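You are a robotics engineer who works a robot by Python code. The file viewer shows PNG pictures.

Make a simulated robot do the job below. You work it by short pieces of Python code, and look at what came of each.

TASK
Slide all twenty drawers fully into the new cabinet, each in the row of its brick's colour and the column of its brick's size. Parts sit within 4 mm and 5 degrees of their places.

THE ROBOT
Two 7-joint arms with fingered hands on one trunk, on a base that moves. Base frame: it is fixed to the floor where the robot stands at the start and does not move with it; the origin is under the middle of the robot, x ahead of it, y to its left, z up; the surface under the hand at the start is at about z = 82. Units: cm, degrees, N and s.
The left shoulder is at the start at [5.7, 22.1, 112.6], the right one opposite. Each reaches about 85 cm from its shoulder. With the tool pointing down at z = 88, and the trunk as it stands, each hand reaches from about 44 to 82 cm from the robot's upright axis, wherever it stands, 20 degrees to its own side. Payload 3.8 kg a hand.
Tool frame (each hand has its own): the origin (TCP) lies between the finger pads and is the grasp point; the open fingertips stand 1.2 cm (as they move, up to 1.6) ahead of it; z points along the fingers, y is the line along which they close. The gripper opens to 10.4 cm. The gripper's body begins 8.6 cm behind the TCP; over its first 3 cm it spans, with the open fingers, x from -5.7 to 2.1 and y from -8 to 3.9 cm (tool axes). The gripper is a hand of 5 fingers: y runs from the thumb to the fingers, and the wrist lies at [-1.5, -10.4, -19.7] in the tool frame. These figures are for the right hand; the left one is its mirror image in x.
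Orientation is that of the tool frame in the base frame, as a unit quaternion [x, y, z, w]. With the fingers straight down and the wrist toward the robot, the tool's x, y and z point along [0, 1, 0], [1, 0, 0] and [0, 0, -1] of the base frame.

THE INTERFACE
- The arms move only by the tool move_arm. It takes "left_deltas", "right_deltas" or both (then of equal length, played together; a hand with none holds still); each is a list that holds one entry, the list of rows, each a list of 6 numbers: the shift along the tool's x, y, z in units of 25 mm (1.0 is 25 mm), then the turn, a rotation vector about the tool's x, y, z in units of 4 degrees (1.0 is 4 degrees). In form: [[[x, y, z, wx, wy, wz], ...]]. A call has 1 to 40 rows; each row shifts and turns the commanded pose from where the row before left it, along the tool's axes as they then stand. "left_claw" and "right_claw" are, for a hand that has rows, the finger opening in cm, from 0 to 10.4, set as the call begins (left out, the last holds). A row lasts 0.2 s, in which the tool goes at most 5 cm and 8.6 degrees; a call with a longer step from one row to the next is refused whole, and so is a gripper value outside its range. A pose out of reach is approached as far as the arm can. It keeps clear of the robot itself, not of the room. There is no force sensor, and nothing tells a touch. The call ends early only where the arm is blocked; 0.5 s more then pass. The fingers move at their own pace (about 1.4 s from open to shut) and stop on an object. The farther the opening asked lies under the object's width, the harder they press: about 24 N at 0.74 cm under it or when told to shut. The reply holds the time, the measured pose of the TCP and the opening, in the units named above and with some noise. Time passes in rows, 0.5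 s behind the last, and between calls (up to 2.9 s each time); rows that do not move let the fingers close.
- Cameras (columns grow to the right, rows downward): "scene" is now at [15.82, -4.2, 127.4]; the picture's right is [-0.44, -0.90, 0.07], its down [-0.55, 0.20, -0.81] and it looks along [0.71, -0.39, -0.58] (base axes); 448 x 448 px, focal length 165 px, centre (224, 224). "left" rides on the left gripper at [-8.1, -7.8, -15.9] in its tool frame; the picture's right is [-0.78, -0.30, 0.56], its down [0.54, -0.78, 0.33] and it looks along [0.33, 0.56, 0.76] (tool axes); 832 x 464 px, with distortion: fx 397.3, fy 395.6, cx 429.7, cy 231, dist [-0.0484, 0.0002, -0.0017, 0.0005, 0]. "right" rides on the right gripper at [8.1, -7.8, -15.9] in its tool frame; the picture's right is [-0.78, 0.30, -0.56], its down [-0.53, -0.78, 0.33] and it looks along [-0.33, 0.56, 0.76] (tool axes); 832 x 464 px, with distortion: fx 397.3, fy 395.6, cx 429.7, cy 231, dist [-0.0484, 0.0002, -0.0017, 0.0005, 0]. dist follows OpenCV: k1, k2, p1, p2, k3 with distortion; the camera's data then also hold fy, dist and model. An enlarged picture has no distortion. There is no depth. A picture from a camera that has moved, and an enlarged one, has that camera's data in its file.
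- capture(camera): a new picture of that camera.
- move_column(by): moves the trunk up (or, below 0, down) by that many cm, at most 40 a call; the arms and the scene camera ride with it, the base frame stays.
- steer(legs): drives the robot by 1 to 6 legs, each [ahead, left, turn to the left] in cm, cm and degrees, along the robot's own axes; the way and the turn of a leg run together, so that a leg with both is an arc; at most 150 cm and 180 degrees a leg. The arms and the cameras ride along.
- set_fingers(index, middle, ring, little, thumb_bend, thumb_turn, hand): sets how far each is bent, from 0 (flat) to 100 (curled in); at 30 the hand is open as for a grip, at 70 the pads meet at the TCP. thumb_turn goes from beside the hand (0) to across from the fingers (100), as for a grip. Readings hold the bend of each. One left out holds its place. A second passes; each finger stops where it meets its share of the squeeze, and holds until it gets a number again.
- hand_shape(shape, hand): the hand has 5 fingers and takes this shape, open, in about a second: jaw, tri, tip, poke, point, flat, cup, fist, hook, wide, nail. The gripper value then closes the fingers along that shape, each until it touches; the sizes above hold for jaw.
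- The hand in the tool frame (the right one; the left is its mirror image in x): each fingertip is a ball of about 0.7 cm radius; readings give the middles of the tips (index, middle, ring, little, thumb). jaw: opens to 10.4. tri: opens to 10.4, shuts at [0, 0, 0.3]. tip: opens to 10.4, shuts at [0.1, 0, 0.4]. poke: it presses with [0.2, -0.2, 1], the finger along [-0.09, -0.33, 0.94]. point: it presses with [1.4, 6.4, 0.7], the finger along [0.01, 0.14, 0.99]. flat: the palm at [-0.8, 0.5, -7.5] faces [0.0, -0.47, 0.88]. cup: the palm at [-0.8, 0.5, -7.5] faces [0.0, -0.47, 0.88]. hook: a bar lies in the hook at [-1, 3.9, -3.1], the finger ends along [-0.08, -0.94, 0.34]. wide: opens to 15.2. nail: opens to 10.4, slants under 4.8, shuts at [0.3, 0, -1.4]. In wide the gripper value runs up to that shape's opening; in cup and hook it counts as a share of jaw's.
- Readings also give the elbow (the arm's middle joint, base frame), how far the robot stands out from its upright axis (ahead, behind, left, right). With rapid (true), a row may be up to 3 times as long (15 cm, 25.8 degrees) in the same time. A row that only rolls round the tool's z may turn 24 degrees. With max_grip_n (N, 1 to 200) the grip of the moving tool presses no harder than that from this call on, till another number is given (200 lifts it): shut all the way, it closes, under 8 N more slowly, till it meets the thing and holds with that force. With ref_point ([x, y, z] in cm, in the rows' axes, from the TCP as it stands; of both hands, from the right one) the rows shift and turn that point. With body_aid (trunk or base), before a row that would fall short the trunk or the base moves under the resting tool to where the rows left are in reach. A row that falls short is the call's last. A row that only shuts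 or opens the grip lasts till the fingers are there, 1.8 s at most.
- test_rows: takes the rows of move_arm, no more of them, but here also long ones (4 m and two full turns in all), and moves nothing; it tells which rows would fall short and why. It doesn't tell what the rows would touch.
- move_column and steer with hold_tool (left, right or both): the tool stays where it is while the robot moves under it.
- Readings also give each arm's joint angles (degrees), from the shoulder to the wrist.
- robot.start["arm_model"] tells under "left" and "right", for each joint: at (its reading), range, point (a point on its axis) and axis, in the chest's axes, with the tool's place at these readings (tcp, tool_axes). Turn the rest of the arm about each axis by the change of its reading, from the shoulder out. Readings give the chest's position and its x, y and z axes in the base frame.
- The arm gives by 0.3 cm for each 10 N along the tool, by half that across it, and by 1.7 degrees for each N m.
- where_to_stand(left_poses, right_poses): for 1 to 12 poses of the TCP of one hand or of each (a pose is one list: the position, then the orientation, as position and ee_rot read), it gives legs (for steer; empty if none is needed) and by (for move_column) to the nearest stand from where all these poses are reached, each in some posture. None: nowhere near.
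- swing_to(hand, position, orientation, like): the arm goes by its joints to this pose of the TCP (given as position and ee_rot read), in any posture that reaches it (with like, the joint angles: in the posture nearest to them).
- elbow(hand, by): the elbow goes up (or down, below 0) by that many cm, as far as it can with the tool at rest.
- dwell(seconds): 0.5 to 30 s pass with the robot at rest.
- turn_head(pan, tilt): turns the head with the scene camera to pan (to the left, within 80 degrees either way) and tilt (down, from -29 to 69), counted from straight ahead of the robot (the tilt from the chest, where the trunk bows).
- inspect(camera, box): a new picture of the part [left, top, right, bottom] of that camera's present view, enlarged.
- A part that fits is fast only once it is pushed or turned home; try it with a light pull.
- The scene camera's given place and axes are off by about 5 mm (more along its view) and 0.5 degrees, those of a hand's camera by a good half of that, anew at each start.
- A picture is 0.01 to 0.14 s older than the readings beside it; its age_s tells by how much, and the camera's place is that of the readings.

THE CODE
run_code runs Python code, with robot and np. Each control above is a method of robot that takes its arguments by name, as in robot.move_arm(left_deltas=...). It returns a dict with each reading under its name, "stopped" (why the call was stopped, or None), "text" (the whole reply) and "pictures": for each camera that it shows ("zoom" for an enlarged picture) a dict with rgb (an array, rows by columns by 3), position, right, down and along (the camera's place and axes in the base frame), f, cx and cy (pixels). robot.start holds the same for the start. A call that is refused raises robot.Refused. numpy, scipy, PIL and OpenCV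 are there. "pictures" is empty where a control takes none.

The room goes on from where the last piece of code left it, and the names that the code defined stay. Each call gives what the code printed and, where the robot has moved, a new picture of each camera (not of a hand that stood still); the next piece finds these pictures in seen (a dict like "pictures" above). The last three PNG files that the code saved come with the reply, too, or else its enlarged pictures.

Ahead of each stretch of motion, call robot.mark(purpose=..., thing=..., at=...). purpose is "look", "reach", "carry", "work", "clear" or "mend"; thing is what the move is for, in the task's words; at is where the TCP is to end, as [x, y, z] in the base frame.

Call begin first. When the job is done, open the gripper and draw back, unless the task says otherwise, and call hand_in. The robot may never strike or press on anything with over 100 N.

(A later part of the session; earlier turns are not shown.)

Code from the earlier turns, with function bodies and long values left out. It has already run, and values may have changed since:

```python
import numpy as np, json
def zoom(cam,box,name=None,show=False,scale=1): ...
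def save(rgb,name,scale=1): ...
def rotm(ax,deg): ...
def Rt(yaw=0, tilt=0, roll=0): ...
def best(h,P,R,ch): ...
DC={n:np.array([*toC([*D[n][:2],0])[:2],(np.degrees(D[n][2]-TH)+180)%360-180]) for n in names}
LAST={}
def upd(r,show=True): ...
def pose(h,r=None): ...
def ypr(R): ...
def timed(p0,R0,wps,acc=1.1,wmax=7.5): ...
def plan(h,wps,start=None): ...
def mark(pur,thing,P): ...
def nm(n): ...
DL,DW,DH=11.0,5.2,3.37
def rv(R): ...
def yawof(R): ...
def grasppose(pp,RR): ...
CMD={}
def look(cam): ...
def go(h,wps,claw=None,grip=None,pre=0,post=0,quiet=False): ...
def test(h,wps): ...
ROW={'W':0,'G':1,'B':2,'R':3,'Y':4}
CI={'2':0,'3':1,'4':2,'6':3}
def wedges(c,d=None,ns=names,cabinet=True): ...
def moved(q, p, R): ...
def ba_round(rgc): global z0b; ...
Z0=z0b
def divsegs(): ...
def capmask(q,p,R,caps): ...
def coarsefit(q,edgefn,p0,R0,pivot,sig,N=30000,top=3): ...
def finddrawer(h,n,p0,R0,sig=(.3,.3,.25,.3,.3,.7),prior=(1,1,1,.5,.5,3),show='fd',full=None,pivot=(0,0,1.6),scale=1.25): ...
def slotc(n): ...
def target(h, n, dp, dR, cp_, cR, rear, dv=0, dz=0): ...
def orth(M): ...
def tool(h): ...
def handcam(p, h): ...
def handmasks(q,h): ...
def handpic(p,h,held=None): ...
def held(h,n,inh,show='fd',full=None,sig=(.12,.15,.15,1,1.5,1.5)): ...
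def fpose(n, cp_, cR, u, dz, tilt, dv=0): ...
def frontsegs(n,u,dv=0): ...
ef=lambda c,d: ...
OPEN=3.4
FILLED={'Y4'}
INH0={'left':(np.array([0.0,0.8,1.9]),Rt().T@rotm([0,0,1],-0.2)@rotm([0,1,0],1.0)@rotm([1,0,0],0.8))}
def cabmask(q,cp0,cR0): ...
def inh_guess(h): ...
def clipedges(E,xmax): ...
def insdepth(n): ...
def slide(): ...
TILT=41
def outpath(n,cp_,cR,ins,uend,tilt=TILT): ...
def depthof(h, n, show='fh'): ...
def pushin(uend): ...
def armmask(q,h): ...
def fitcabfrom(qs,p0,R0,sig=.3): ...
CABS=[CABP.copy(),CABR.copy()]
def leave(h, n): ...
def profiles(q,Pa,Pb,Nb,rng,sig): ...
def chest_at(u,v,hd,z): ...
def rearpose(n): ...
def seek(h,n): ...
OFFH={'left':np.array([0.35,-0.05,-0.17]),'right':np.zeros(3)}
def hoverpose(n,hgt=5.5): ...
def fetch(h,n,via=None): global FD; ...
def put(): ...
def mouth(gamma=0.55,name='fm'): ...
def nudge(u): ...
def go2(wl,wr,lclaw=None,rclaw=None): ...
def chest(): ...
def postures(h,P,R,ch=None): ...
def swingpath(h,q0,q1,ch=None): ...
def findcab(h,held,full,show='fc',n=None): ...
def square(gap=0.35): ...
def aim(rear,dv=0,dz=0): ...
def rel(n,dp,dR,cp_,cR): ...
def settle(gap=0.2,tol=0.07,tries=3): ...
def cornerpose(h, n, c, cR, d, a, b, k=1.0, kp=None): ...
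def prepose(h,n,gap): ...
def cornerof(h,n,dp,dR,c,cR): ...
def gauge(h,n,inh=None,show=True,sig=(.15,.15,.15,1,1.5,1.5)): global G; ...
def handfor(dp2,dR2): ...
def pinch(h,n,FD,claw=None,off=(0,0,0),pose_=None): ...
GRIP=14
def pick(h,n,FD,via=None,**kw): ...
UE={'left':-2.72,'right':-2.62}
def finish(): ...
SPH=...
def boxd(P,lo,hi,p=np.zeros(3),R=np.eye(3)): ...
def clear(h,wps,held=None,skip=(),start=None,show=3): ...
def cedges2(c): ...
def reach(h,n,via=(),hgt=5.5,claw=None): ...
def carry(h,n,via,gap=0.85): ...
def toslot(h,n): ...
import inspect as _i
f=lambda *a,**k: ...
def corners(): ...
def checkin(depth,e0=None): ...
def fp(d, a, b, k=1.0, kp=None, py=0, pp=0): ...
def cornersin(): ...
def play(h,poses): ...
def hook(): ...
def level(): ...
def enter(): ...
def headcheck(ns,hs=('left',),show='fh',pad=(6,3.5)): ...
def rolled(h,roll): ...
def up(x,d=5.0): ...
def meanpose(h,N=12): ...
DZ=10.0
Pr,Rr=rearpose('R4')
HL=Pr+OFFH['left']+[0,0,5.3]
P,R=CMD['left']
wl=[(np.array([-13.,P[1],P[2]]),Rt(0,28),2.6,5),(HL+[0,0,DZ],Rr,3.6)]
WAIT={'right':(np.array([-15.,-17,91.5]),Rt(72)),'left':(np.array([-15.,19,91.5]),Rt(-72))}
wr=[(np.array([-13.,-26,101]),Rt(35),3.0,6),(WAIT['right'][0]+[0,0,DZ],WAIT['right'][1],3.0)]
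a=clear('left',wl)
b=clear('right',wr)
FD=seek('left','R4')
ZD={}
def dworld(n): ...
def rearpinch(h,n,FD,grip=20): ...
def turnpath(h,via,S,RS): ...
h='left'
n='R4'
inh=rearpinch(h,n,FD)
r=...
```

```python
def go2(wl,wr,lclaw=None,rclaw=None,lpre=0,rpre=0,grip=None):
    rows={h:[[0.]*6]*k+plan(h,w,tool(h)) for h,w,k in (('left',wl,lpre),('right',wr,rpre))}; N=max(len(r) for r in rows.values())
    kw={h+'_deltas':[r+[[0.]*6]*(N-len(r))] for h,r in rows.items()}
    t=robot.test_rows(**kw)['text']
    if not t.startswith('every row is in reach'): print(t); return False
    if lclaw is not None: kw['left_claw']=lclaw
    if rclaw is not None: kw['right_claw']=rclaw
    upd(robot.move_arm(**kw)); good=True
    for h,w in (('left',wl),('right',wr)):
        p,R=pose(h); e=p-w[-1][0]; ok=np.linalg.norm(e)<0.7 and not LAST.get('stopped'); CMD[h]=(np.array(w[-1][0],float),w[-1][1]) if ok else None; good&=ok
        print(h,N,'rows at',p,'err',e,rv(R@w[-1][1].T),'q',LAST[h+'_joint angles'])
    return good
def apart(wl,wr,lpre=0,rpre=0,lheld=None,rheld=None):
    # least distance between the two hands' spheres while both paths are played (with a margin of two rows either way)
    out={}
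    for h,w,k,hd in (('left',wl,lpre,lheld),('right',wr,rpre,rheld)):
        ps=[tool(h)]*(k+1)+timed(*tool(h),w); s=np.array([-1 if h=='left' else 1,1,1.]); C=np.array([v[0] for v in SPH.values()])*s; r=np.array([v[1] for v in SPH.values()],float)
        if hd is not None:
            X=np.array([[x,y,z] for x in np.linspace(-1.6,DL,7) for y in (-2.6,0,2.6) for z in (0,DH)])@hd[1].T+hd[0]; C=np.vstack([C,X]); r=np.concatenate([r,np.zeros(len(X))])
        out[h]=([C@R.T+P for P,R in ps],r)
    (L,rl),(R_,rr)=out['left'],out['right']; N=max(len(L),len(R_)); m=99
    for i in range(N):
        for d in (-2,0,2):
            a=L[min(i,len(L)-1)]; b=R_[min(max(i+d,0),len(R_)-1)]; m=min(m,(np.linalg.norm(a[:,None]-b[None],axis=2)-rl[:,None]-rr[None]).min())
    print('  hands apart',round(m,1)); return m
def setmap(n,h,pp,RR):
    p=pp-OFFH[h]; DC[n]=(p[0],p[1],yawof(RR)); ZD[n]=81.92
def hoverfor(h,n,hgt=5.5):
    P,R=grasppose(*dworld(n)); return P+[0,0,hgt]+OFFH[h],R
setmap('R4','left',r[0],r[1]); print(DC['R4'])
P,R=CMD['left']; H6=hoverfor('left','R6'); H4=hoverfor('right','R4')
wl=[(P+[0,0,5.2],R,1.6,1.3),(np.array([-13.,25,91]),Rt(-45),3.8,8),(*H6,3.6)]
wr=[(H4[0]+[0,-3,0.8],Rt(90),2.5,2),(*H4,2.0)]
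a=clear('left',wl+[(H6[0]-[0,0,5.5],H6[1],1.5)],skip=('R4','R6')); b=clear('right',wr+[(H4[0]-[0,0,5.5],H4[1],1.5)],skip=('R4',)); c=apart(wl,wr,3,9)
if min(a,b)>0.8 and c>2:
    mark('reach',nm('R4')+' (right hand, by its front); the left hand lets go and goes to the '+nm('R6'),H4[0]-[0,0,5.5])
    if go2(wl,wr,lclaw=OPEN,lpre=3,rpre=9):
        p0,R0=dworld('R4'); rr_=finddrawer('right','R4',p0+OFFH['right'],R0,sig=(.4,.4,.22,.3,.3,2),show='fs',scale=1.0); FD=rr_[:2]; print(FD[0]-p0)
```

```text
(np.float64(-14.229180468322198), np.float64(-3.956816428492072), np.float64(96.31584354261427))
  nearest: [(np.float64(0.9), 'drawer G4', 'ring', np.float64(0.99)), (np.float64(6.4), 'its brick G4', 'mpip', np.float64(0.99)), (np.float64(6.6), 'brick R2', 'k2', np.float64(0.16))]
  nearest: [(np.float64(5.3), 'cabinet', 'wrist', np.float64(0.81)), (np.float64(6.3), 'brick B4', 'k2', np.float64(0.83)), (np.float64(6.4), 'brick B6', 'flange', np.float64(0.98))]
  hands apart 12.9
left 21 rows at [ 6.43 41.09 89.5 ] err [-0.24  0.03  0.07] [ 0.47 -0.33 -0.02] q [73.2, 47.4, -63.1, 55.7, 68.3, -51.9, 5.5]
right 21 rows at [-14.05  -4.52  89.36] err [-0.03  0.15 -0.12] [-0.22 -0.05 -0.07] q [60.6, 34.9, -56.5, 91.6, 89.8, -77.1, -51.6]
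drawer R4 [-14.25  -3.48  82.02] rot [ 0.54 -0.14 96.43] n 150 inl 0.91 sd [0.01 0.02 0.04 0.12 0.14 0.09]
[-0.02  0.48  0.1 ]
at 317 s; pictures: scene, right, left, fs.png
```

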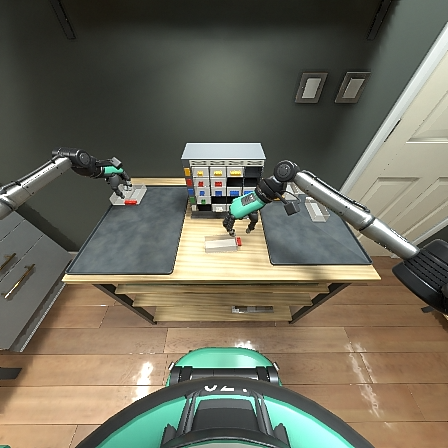

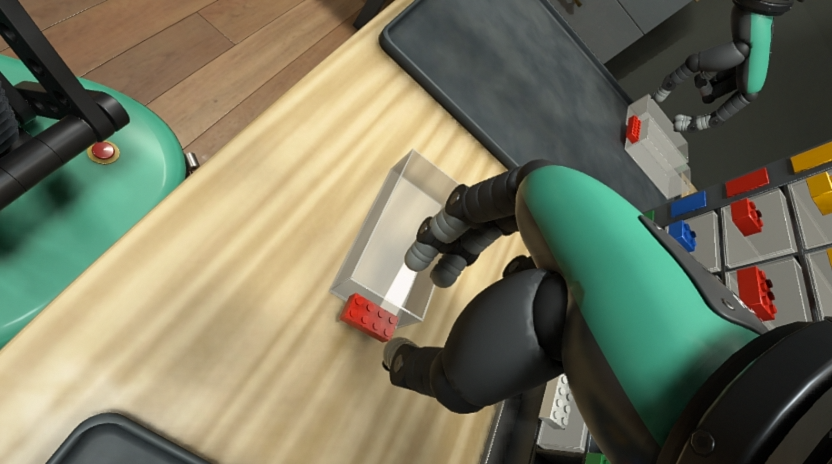

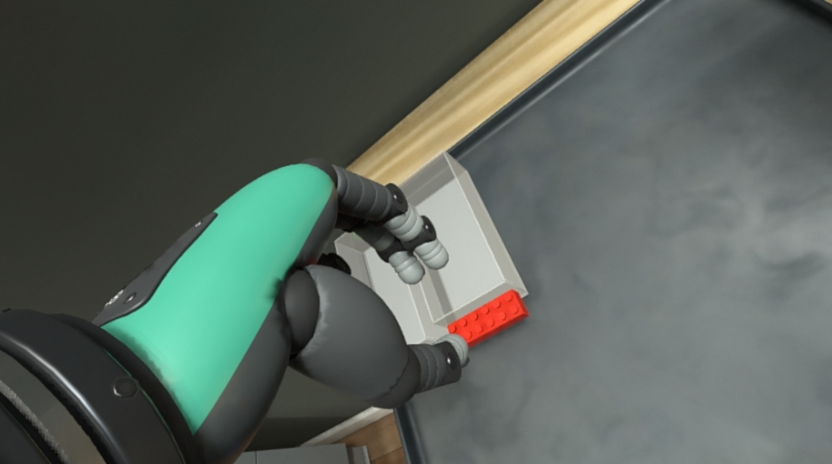

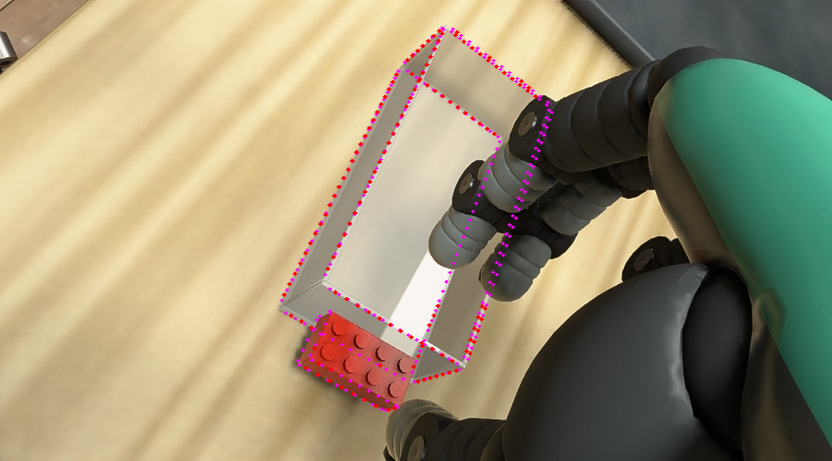

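```python
h='right'; n='R4'
def fromtable(h,n,FD):
    Pg,Rg=grasppose(*FD); Pp,Rp=prepose(h,n,0.85); a=(yawof(FD[1])+ypr(Rp)[0])/2; zl=Pg[2]+min(3.0,max(1.6,Pp[2]-Pg[2]))
    cv=[(np.array([Pg[0],Pg[1],zl]),Rg,1.6,1.0),(np.array([-17.,(Pg[1]+Pp[1])/2,max(zl+0.8,(zl+Pp[2])/2+0.5)]),Rt(a,4),3.0,5)]
    wt=[(Pg,Rg,1.5,0.1)]+cv+[(Pp+[-2.4,0,0.2],Rp,3.5,2.2),(Pp,Rp,1.2)]
    if clear(h,wt[1:],INH0[h],skip=(n,),start=(Pg,Rg))>0.3 and test(h,wt): return pick(h,n,FD,via=cv)
if fromtable(h,n,FD): mouth()
```

```text
nearest: [(np.float64(0.7), 'cabinet', 'drawer', np.float64(0.99)), (np.float64(1.2), 'brick Y4', 'drawer', np.float64(0.99)), (np.float64(2.0), 'brick B4', 'drawer', np.float64(0.8))]
pinch: err [ 0.1   0.04 -0.13] width 1.55 [0.82, 1.33, 0.37] [-0.89, 1.39, 0.4] [0.01, -1.52, 0.28]
  nearest: [(np.float64(0.7), 'cabinet', 'drawer', np.float64(0.99)), (np.float64(1.2), 'brick Y4', 'drawer', np.float64(0.99)), (np.float64(2.0), 'brick B4', 'drawer', np.float64(0.8))]
right 16 rows at [-13.19  -4.44  96.66] ypr [ 9.28 13.54  0.05] err [ 0.02  0.15 -0.15] [ 0.18  0.03 -0.08] w 1.36 q [52.1, 37.4, -54.7, 127.2, 20.3, -86.3, 56.2]
drawer R4 [-12.16  -4.42  95.14] rot [  1.83 -12.67   5.34] n 122 inl 0.89 sd [0.05 0.01 0.04 0.15 0.15 0.1 ]
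  in tool [-0.    0.64  1.86] [0.78 0.39 4.08] inl 0.93 243
cabinet [-0.25 -0.1  85.1 ] rot [ 0.04 -0.27 -0.05] n 494 inl 0.86 sd [0.02 0.02 0.   0.04 0.03 0.12]
leading corner (depth, from wall, over floor) [-0.92 -0.38  0.46] rot [  1.75 -12.39   5.39]
at 324 s; pictures: scene, right, fd.png, fc.png, fm.png
```

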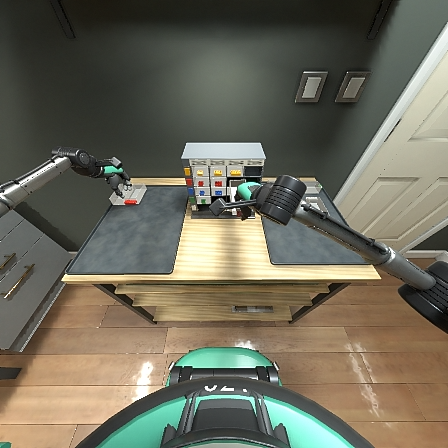

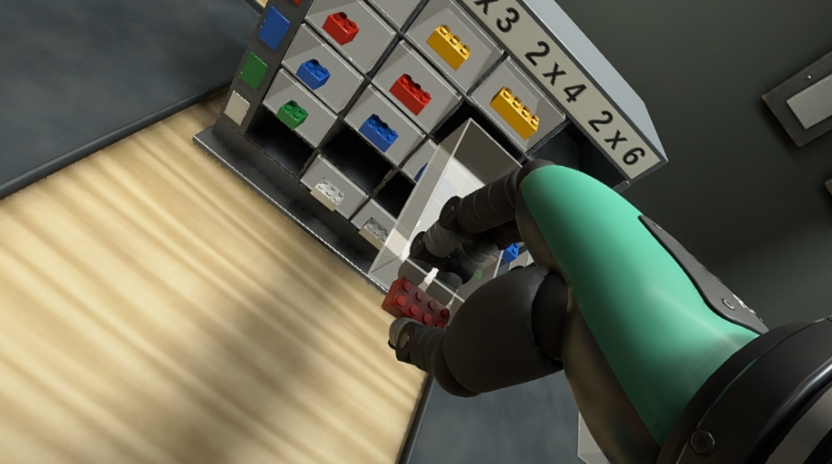

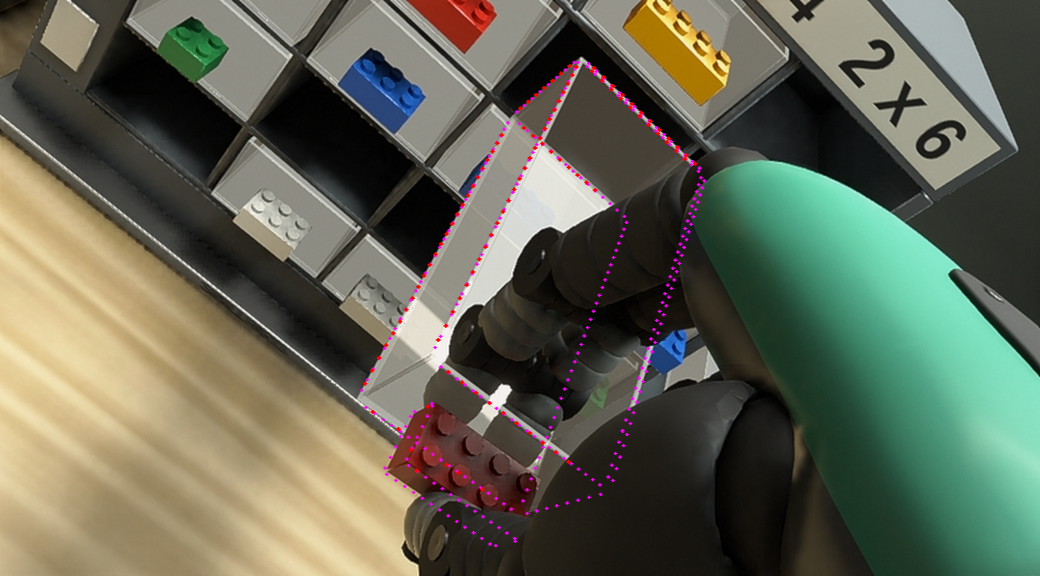

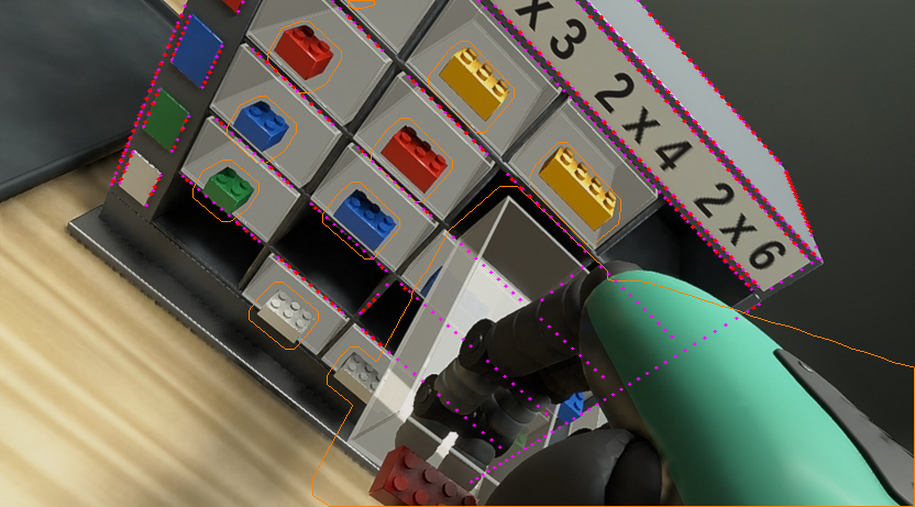

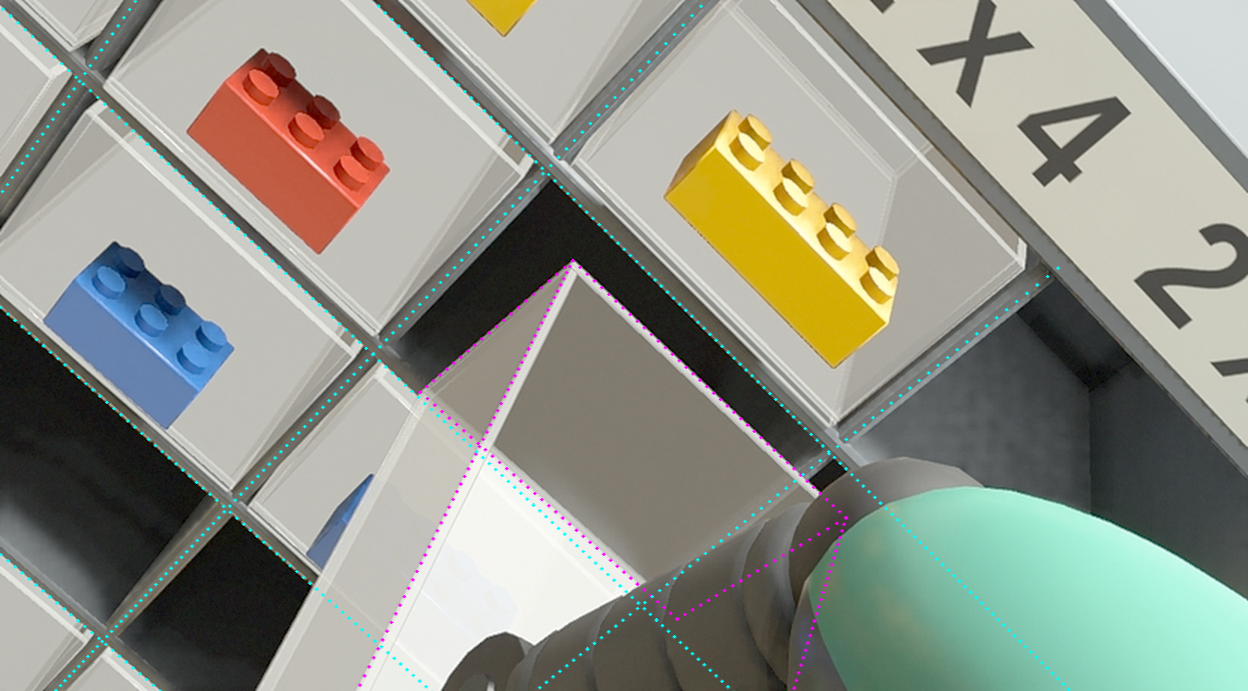

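```python
def above(n): return any(CI[f[1]]==CI[n[1]] and ROW[f[0]]==ROW[n[0]]+1 for f in FILLED)
def outpath(n,cp_,cR,ins,uend,tilt=TILT):
    uf=ins-DL; drop=min(0.55,max(0,(6.6-ins))*0.25); t2,dz=(46,0.05) if above(n) else (tilt,0.3)
    f=lambda u,dz,t:fpose(n,cp_,cR,u,dz,t)
    return [(*f(uf+1.25,3.3,12),1.6,0.8),(*f(uf-3.4,3.3,tilt-6),2.2,1.3),(*f(uf-3.5,0.2-drop,tilt),1.8,0.6),(*f(uf-2.2,0.2-drop,tilt),0.9,0.3),(*f(uf-0.6,min(dz,0.2),tilt),1.1,0.5),(*f(uend-1.0,dz,t2),1.3,0.3),(*f(uend,dz,t2),0.45)]
src=_i.getsource(headcheck).replace("np.arange(-1.5,0.3,0.02)","np.arange(-1.1,0.3,0.02)"); exec(src)
h='right'; n='R4'
# test the whole way first
G['cmd']=CMD[h]; ins=insdepth(n); wt=[(*fp(0.46,0.1,0.2,1,1),1,0.1),(*fp(1,0.1,0.09,0,0),1,0.1),(*fp(ins,0.1,0.09,0,0),1.5,0.05)]+outpath(n,G['c'],G['cR'],ins,UE[h])
print(ins,test(h,wt)); clear(h,wt[3:],skip=(n,),start=wt[2][:2],show=4)
if test(h,wt):
    u=put(); print(u)
    z=zoom('right',(380,130,600,300)); save((255*(z['rgb']/255.)**0.7).astype(np.uint8),'fz',1.2)
```

```text
3.738775602807036 True
  nearest: [(np.float64(0.3), 'brick Y4', 'mdip', np.float64(0.98)), (np.float64(1.5), 'cabinet', 'mdip', np.float64(0.98)), (np.float64(2.8), 'brick B4', 'mtip', np.float64(0.98)), (np.float64(3.0), 'brick R3', 'itip', np.float64(0.98))]
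drawer R4 [-10.6   -2.99  95.11] rot [ -0.1  -10.9    0.33] n 124 inl 0.93 sd [0.04 0.02 0.04 0.14 0.13 0.09]
  in tool [-0.01  0.65  1.87] [1.14 0.46 2.78] inl 0.94 249
cabinet [-0.14 -0.13 85.08] rot [ 0.15 -0.34 -0.25] n 449 inl 0.86 sd [0.02 0.01 0.   0.04 0.03 0.12]
leading corner (depth, from wall, over floor) [0.45 0.18 0.16] rot [ -0.25 -10.56   0.6 ]
  corners {(2.6, 0): [0.4, 2.68, -1.55], (2.6, 3.37): [-0.22, 2.69, 1.76], (-2.6, 0): [0.45, -2.52, -1.52], (-2.6, 3.37): [-0.17, -2.51, 1.79]}
cabinet [-0.27 -0.07 85.14] rot [ 0.4  -0.08 -0.11] n 378 inl 0.92 sd [0.01 0.02 0.   0.06 0.03 0.12]
entered: reading err [ 0.06  0.07 -0.12] (before None ) inl 0.81
against slot: rear [ 1.02  0.08 -0.12] front [-9.98  0.02 -0.16] rot [-0.18 -0.19  0.34]
right 4 rows at [-8.16 -2.98 98.88] ypr [ 2.75  1.38 -0.44] err [ 0.01  0.   -0.02] [-0.09  0.09  0.22] w 1.3 q [62.5, 23.2, -51.9, 106.3, 29.4, -97.2, 52.0]
right 18 rows at [-4.76 -2.84 97.01] ypr [-0.64 45.8   0.54] err [ 0.03  0.15 -0.15] [-0.03  0.28 -0.14] w 3.24 q [53.4, 33.4, -71.8, 114.9, -25.4, -74.6, 80.9]
cabinet (head) [-0.47  0.11 84.77] [ 0.05 -0.18  0.12] inl 0.97 370
  R4 front at u=-0.08 (edge 16.1) 
-0.08
at 335 s; pictures: scene, right, fe.png, fh.png, fz.png
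```

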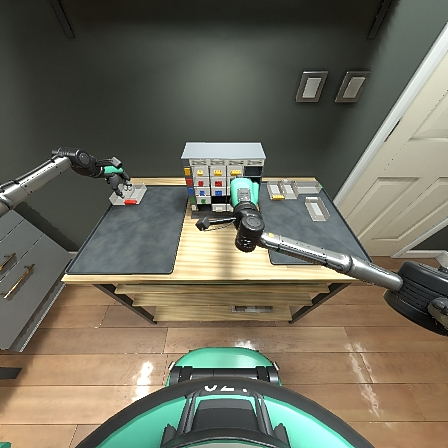

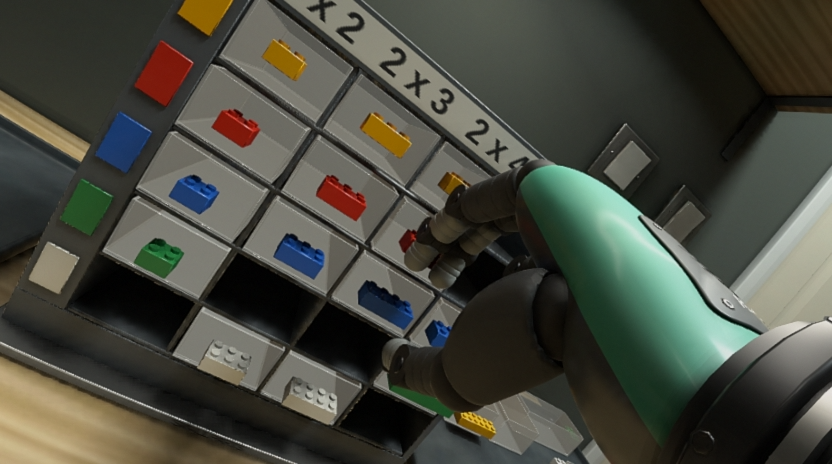

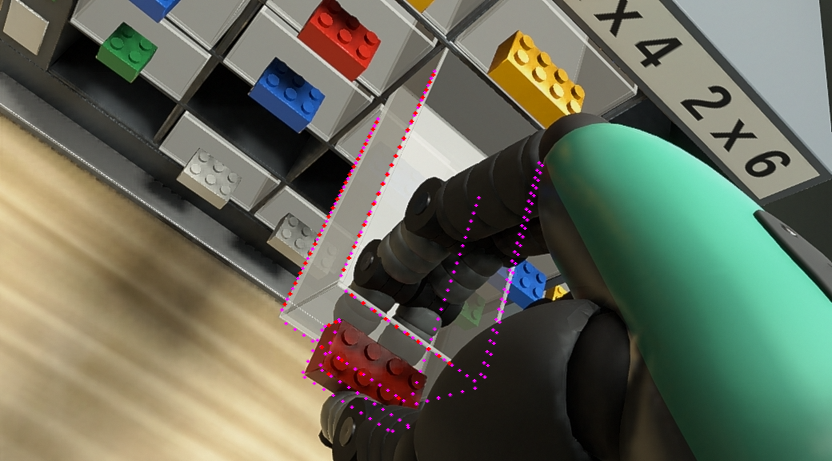

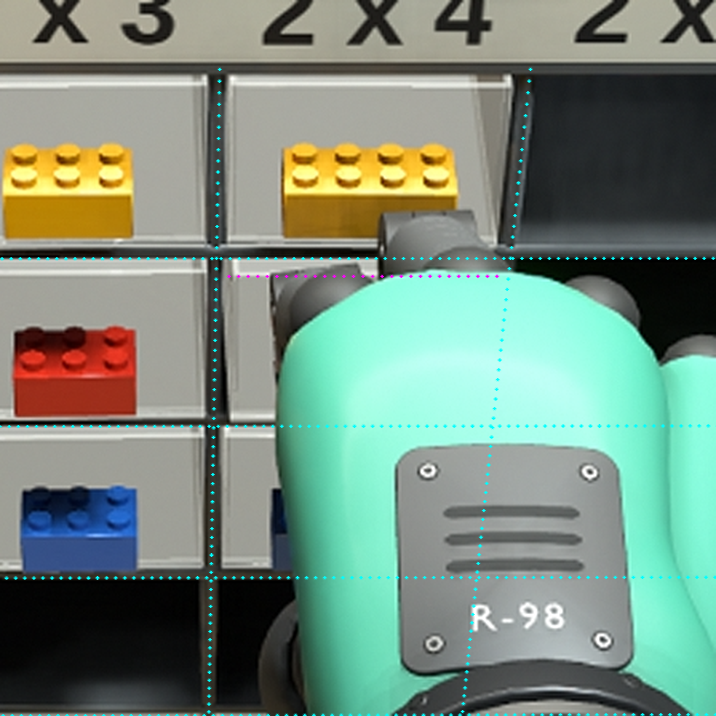

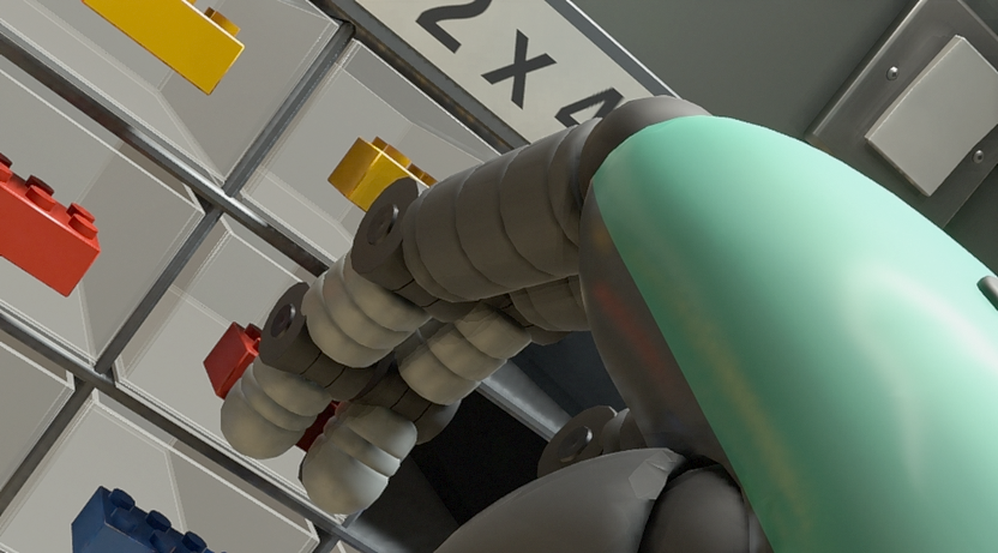

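```python
u=nudge(-0.12); print(u)
FD=seek('left','R6')
def finish():
    h,n=G['h'],G['n']
    if not pushin(UE[h]+(0.13 if above(n) else 0.03)): return None
    FILLED.add(n); u=headcheck([n],hs=(h,))[n]
    if -0.7<u<-0.1: u=nudge(u)
    return u
```

```text
cabinet (head) [-0.45  0.11 84.78] [ 0.06 -0.24  0.13] inl 0.97 371
  R4 front at u=0.06 (edge 10.3) 
0.06
drawer R6 [ 7.56 41.01 82.01] rot [-0.32 -0.17 -1.14] n 156 inl 0.94 sd [0.02 0.01 0.04 0.13 0.13 0.09]
   against the map [ 0.46 -0.08 -0.17] -0.3
at 335 s; pictures: scene, fh.png, fs.png
```

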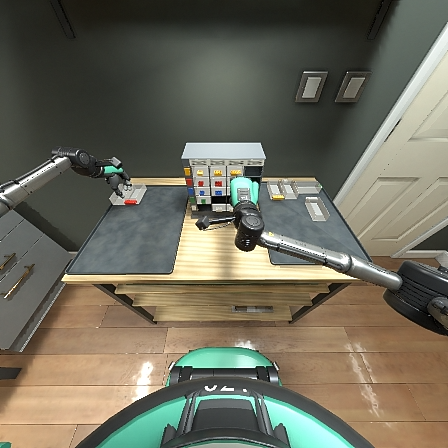

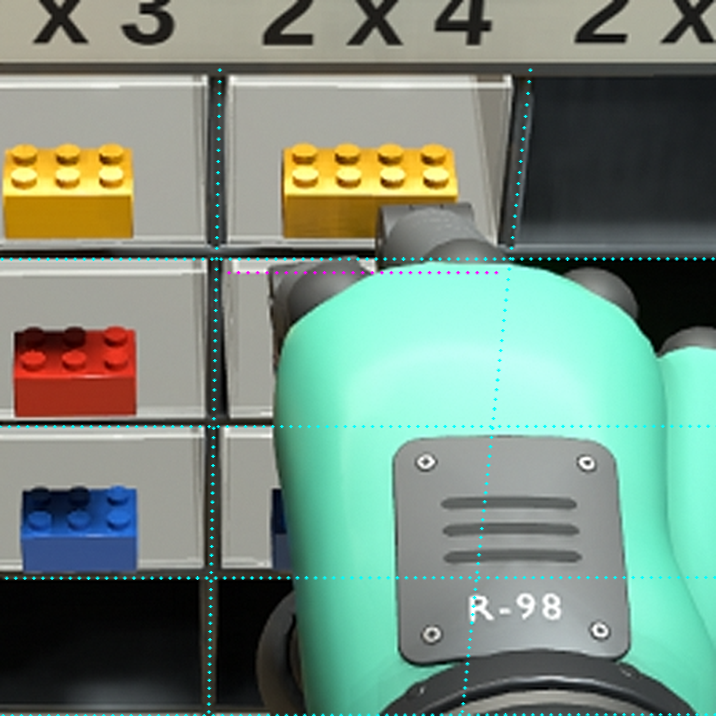

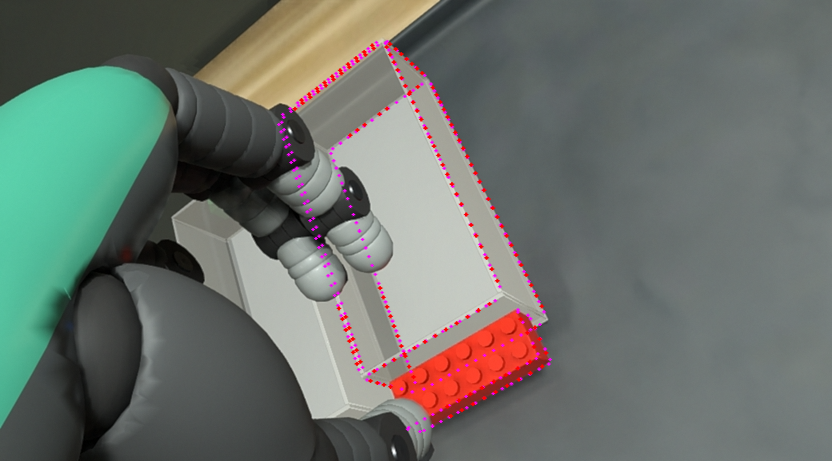

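```python
def rearhover(h,n,hgt=5.3):
    P,R=rearpose(n); return P+OFFH[h]+[0,0,hgt],R
def close(h):
    go(h,[],claw=0,grip=GRIP,pre=1,quiet=True); w=LAST[h+'_width']; T=LAST[h+'_fingertips']; print('pinch width',w,T[0],T[1],T[4]); return 1.1<w<1.95
h='left'; n='R6'; Pg,Rg=grasppose(*FD)
wl=[(Pg+[0,0,3.6],Rg,1.5,1.2),(Pg,Rg,1.2)]
P,R=CMD['right']; HW=rearhover('right','W6')
wr=[(np.array([-12.,P[1]-1,P[2]]),Rt(0,30),2.6,5),(np.array([-12.,-24,93]),Rt(0,5),3.8,8),(*HW,3.5)]
cv=[(Pg+[0,0,5.5],Rg,1.8,1.3),(np.array([-16.,27,94]),Rt(0,4),3.8,9),(np.array([-17.5,2,96.5]),Rt(-6,9),3.8,6)]
Pp,Rp=prepose(h,n,0.85); wt=wl[:1]+[(Pg,Rg,1.5,0.1)]+cv+[(Pp+[-2.4,0,0.2],Rp,3.5,2.2),(Pp,Rp,1.2)]
a=clear('right',wr); b=clear(h,wt[2:],INH0[h],skip=(n,),start=(Pg,Rg))
if a>0.4 and b>0.3 and test(h,wt):
    mark('reach',nm(n)+' (left hand); the right hand goes to the '+nm('W6'),Pg)
    k=len(plan('right',wr,CMD['right']))-len(plan('left',wl,CMD['left']))
    if go2(wl,wr,lpre=max(0,k)) and close(h) and carry(h,n,cv):
        gauge(h,n,inh_guess(h),sig=(.2,.2,.25,1.5,2,2.2)); mouth()
```

```text
nearest: [(np.float64(0.6), 'brick Y4', 'mdip', np.float64(0.0)), (np.float64(0.7), 'brick R4', 'itip', np.float64(0.0)), (np.float64(1.9), 'cabinet', 'mdip', np.float64(0.0))]
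  nearest: [(np.float64(0.6), 'cabinet', 'drawer', np.float64(1.0)), (np.float64(0.8), 'drawer G4', 'drawer', np.float64(0.0)), (np.float64(1.4), 'brick R4', 'drawer', np.float64(0.96))]
26 rows: left hand would fall short: row 22, 23, 24 (row 22: the arm would meet the other arm; short by 1.3 cm and 1.0 degrees; the last pose is in reach with the trunk moved by -5.0 cm; with body_aid the robot looks for a place from which the rows are in reach)
left fingertips at the last pose, as now bent (base frame): [[40.5, -36.9, 96.5], [41.4, -35.5, 96.6], [38.5, -31.8, 101.7], [38.9, -30.6, 102.2], [36.8, -33.7, 95.6]]
at 335 s; pictures: scene
```

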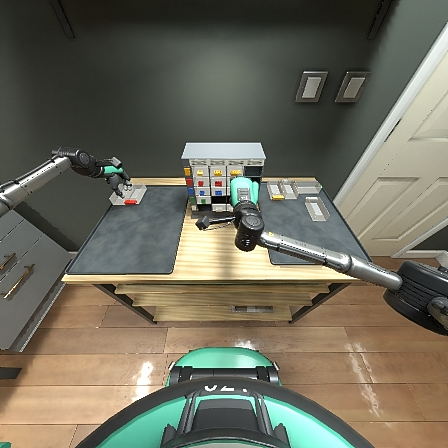

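```python
mark('reach',nm(n)+' (left hand); the right hand goes to the '+nm('W6'),Pg)
k=len(plan('right',wr,CMD['right']))-len(plan('left',wl,CMD['left']))
if go2(wl,wr,lpre=max(0,k)) and close(h) and carry(h,n,cv):
    gauge(h,n,inh_guess(h),sig=(.2,.2,.25,1.5,2,2.2)); mouth()
```

```text
left 15 rows at [ 6.63 41.06 83.99] err [-0.14  0.02  0.06] [ 0.4  -0.42 -0.15] q [70.2, 44.3, -65.2, 49.6, 70.5, -45.3, 2.0]
right 15 rows at [ -3.1  -37.34  89.87] err [0.07 0.05 0.06] [-0.11 -0.35  0.35] q [56.1, 65.3, -51.9, 90.4, 59.4, -56.2, 25.1]
pinch width 1.22 [-0.77, 1.21, 0.41] [0.86, 1.07, 0.56] [0.02, -1.79, 0.3]
  nearest: [(np.float64(0.6), 'cabinet', 'drawer', np.float64(1.0)), (np.float64(0.8), 'drawer G4', 'drawer', np.float64(0.0)), (np.float64(1.4), 'brick R4', 'drawer', np.float64(0.96))]
left 22 rows at [-13.31  -6.84  96.3 ] ypr [-9.32 12.78 -0.61] err [-0.17 -0.18 -0.39] [ 0.36 -0.39 -0.19] w 1.19 q [73.4, 18.5, -77.3, 111.5, 22.9, -89.6, 74.3]
drawer R6 [-12.11  -6.79  94.96] rot [-2.99 -9.43 -6.17] n 126 inl 0.94 sd [0.05 0.02 0.05 0.16 0.16 0.1 ]
  in tool [0.05 0.61 1.89] [ 2.83 -0.8  -3.12] inl 0.89 255
cabinet [ 0.03  0.11 85.08] rot [-0.51 -0.22  0.39] n 361 inl 0.97 sd [0.04 0.01 0.01 0.03 0.03 0.18]
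leading corner (depth, from wall, over floor) [-1.09 -0.29 -0.39] rot [-2.45 -9.13 -6.56]
at 345 s; pictures: scene, right, left, fd.png, fc.png, fm.png
```

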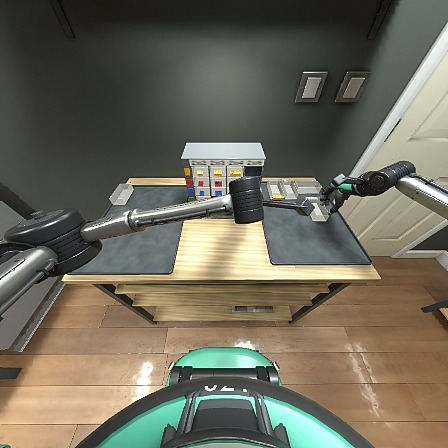

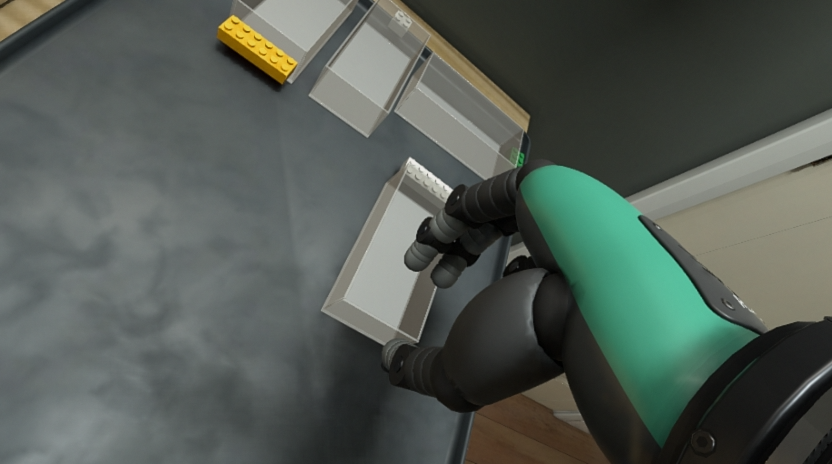

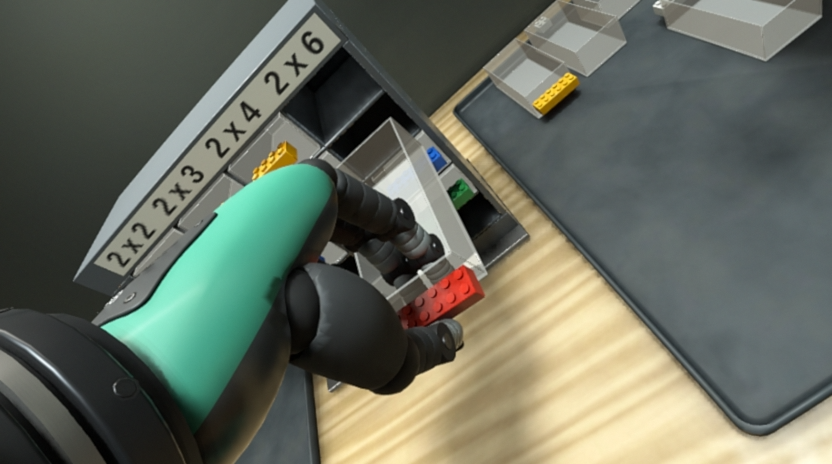

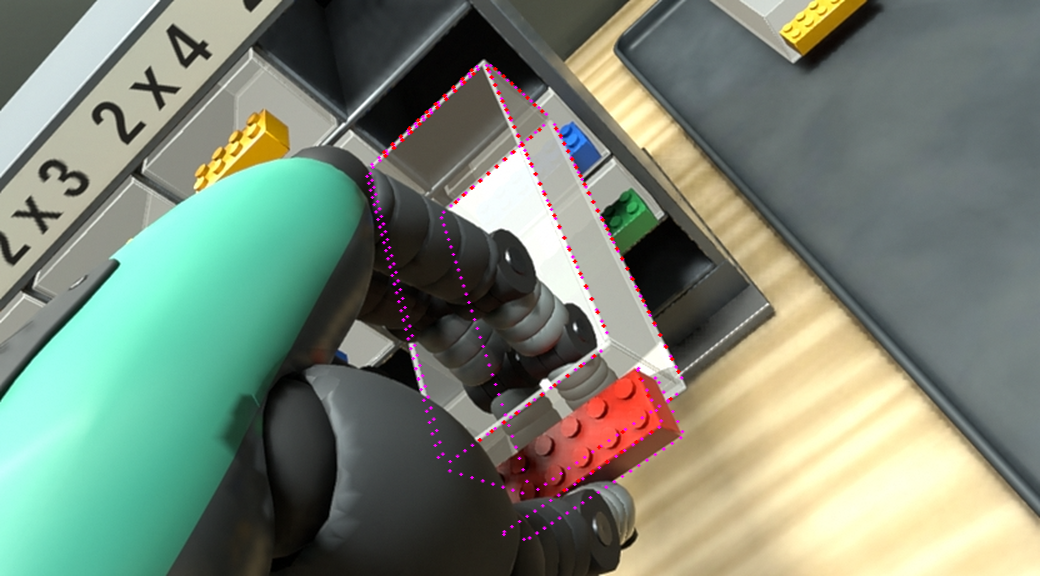

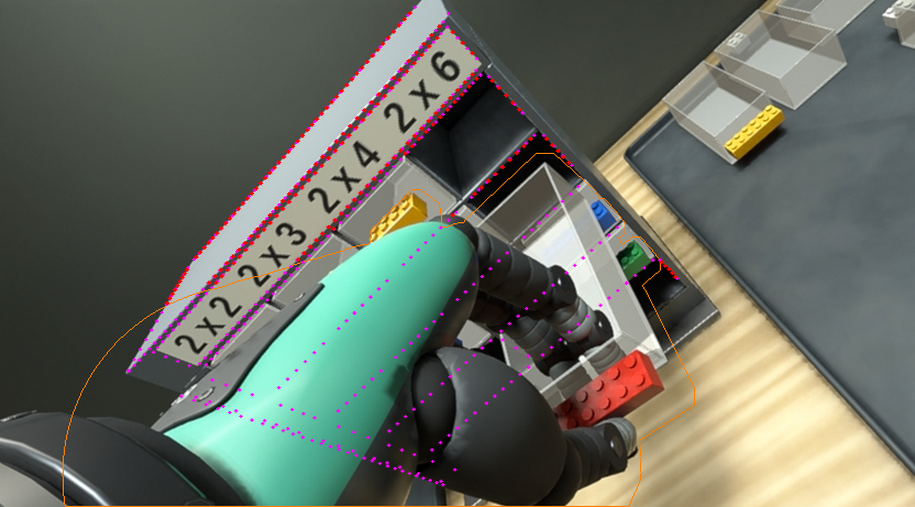

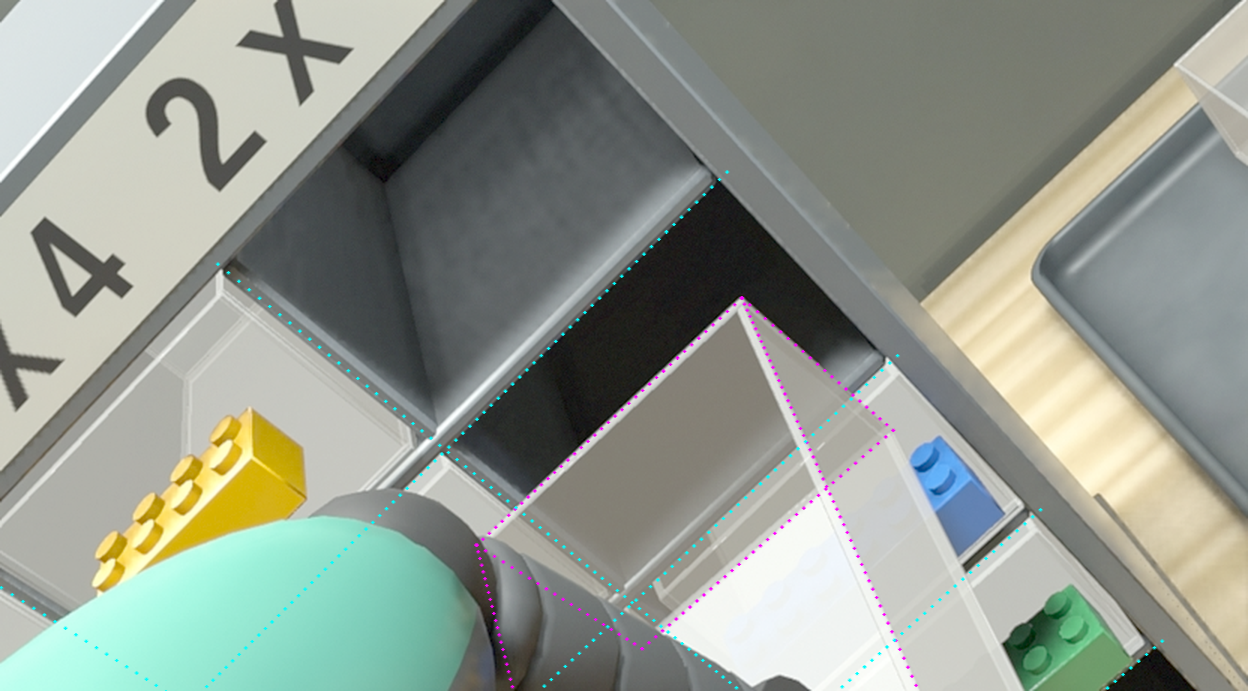

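```python
u=put(); print(u)
```

```text
drawer R6 [-10.12  -8.32  95.02] rot [  0.22 -11.15  -0.65] n 131 inl 0.88 sd [0.05 0.02 0.05 0.15 0.18 0.12]
  in tool [0.12 0.8  2.19] [ 2.59 -0.53 -1.01] inl 0.87 265
cabinet [ 0.13  0.13 85.1 ] rot [-0.29 -0.37  0.4 ] n 336 inl 0.96 sd [0.07 0.02 0.01 0.03 0.04 0.19]
leading corner (depth, from wall, over floor) [0.71 0.19 0.02] rot [  0.4  -11.09  -1.15]
  corners {(2.6, 0): [0.71, 2.51, -1.67], (2.6, 3.37): [0.06, 2.49, 1.64], (-2.6, 0): [0.61, -2.69, -1.71], (-2.6, 3.37): [-0.04, -2.7, 1.6]}
cabinet [ 0.06  0.18 85.04] rot [-0.42 -0.2   0.31] n 253 inl 1.0 sd [0.05 0.02 0.02 0.04 0.05 0.12]
entered: reading err [-0.13 -0.08 -0.45] (before None ) inl 0.87
against slot: rear [ 1.07  0.06 -0.1 ] front [-9.93 -0.09  0.03] rot [-0.39  0.67  0.77]
left 5 rows at [-6.72 -8.53 98.75] ypr [-0.74  3.06  0.83] err [-0.32 -0.03 -0.52] [ 0.57 -0.1  -0.11] w 0.84 q [79.2, 5.4, -70.6, 85.6, 32.6, -92.6, 67.6]
left 16 rows at [-4.88 -8.42 97.4 ] ypr [ 0.21 41.41 -0.08] err [-0.27 -0.13 -0.15] [ 0.36 -0.21 -0.16] w 3.27 q [76.8, 11.0, -92.1, 97.3, -8.3, -87.0, 92.7]
cabinet (head) [-0.47  0.11 84.78] [ 0.05 -0.17  0.12] inl 0.98 330
  R6 front at u=-0.70 (edge 0.2) HIDDEN
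nan
at 356 s; pictures: scene, left, fe.png, fh.png
```

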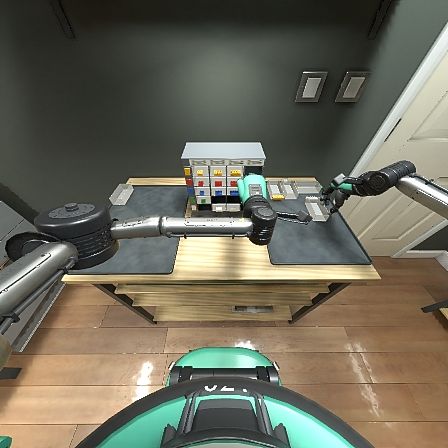

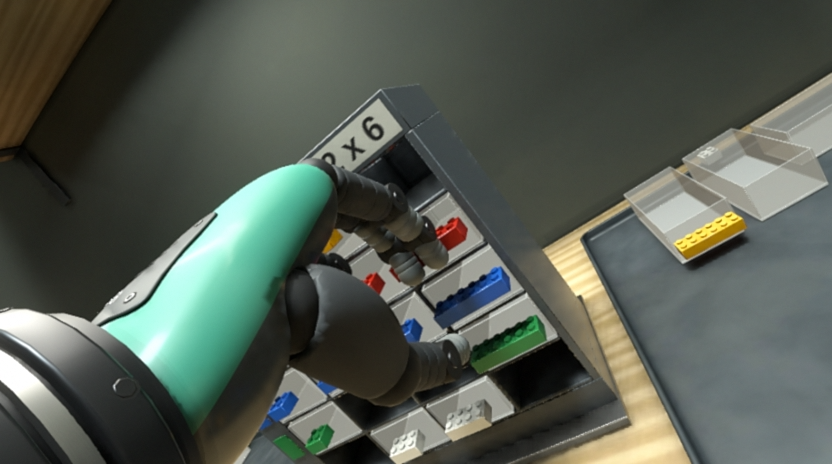

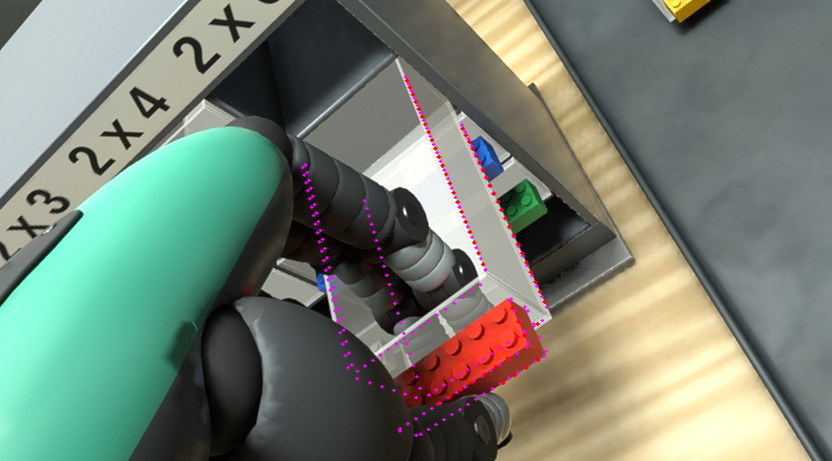

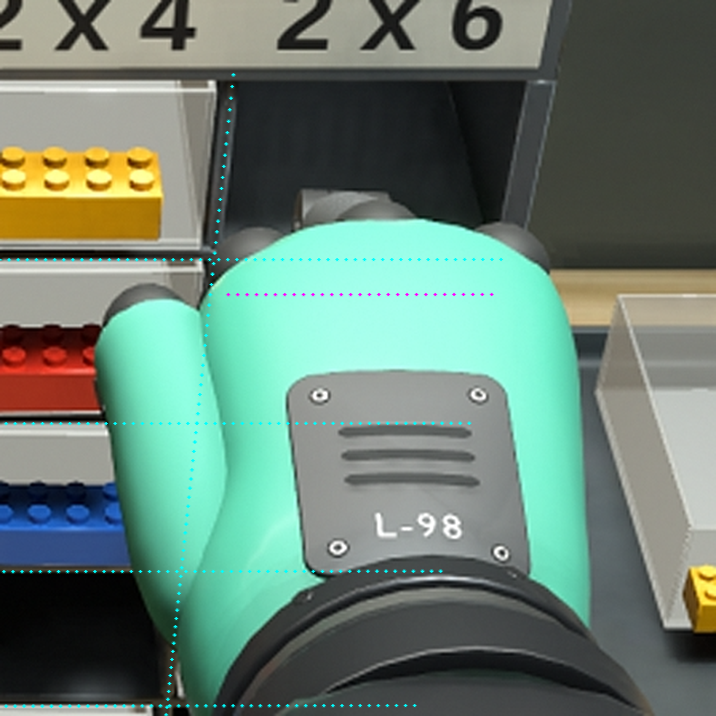

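```python
z=zoom('left',(420,170,580,330)); save((255*(z['rgb']/255.)**0.7).astype(np.uint8),'fz',1.3)
FD=seek('right','W6')
```

```text
drawer W6 [  7.67 -37.72  82.44] rot [  0.24  -0.3  178.18] n 123 inl 0.99 sd [0.01 0.01 0.02 0.12 0.11 0.08]
   against the map [0.05 0.01 0.26] -0.3
at 356 s; pictures: fz.png, fs.png
```

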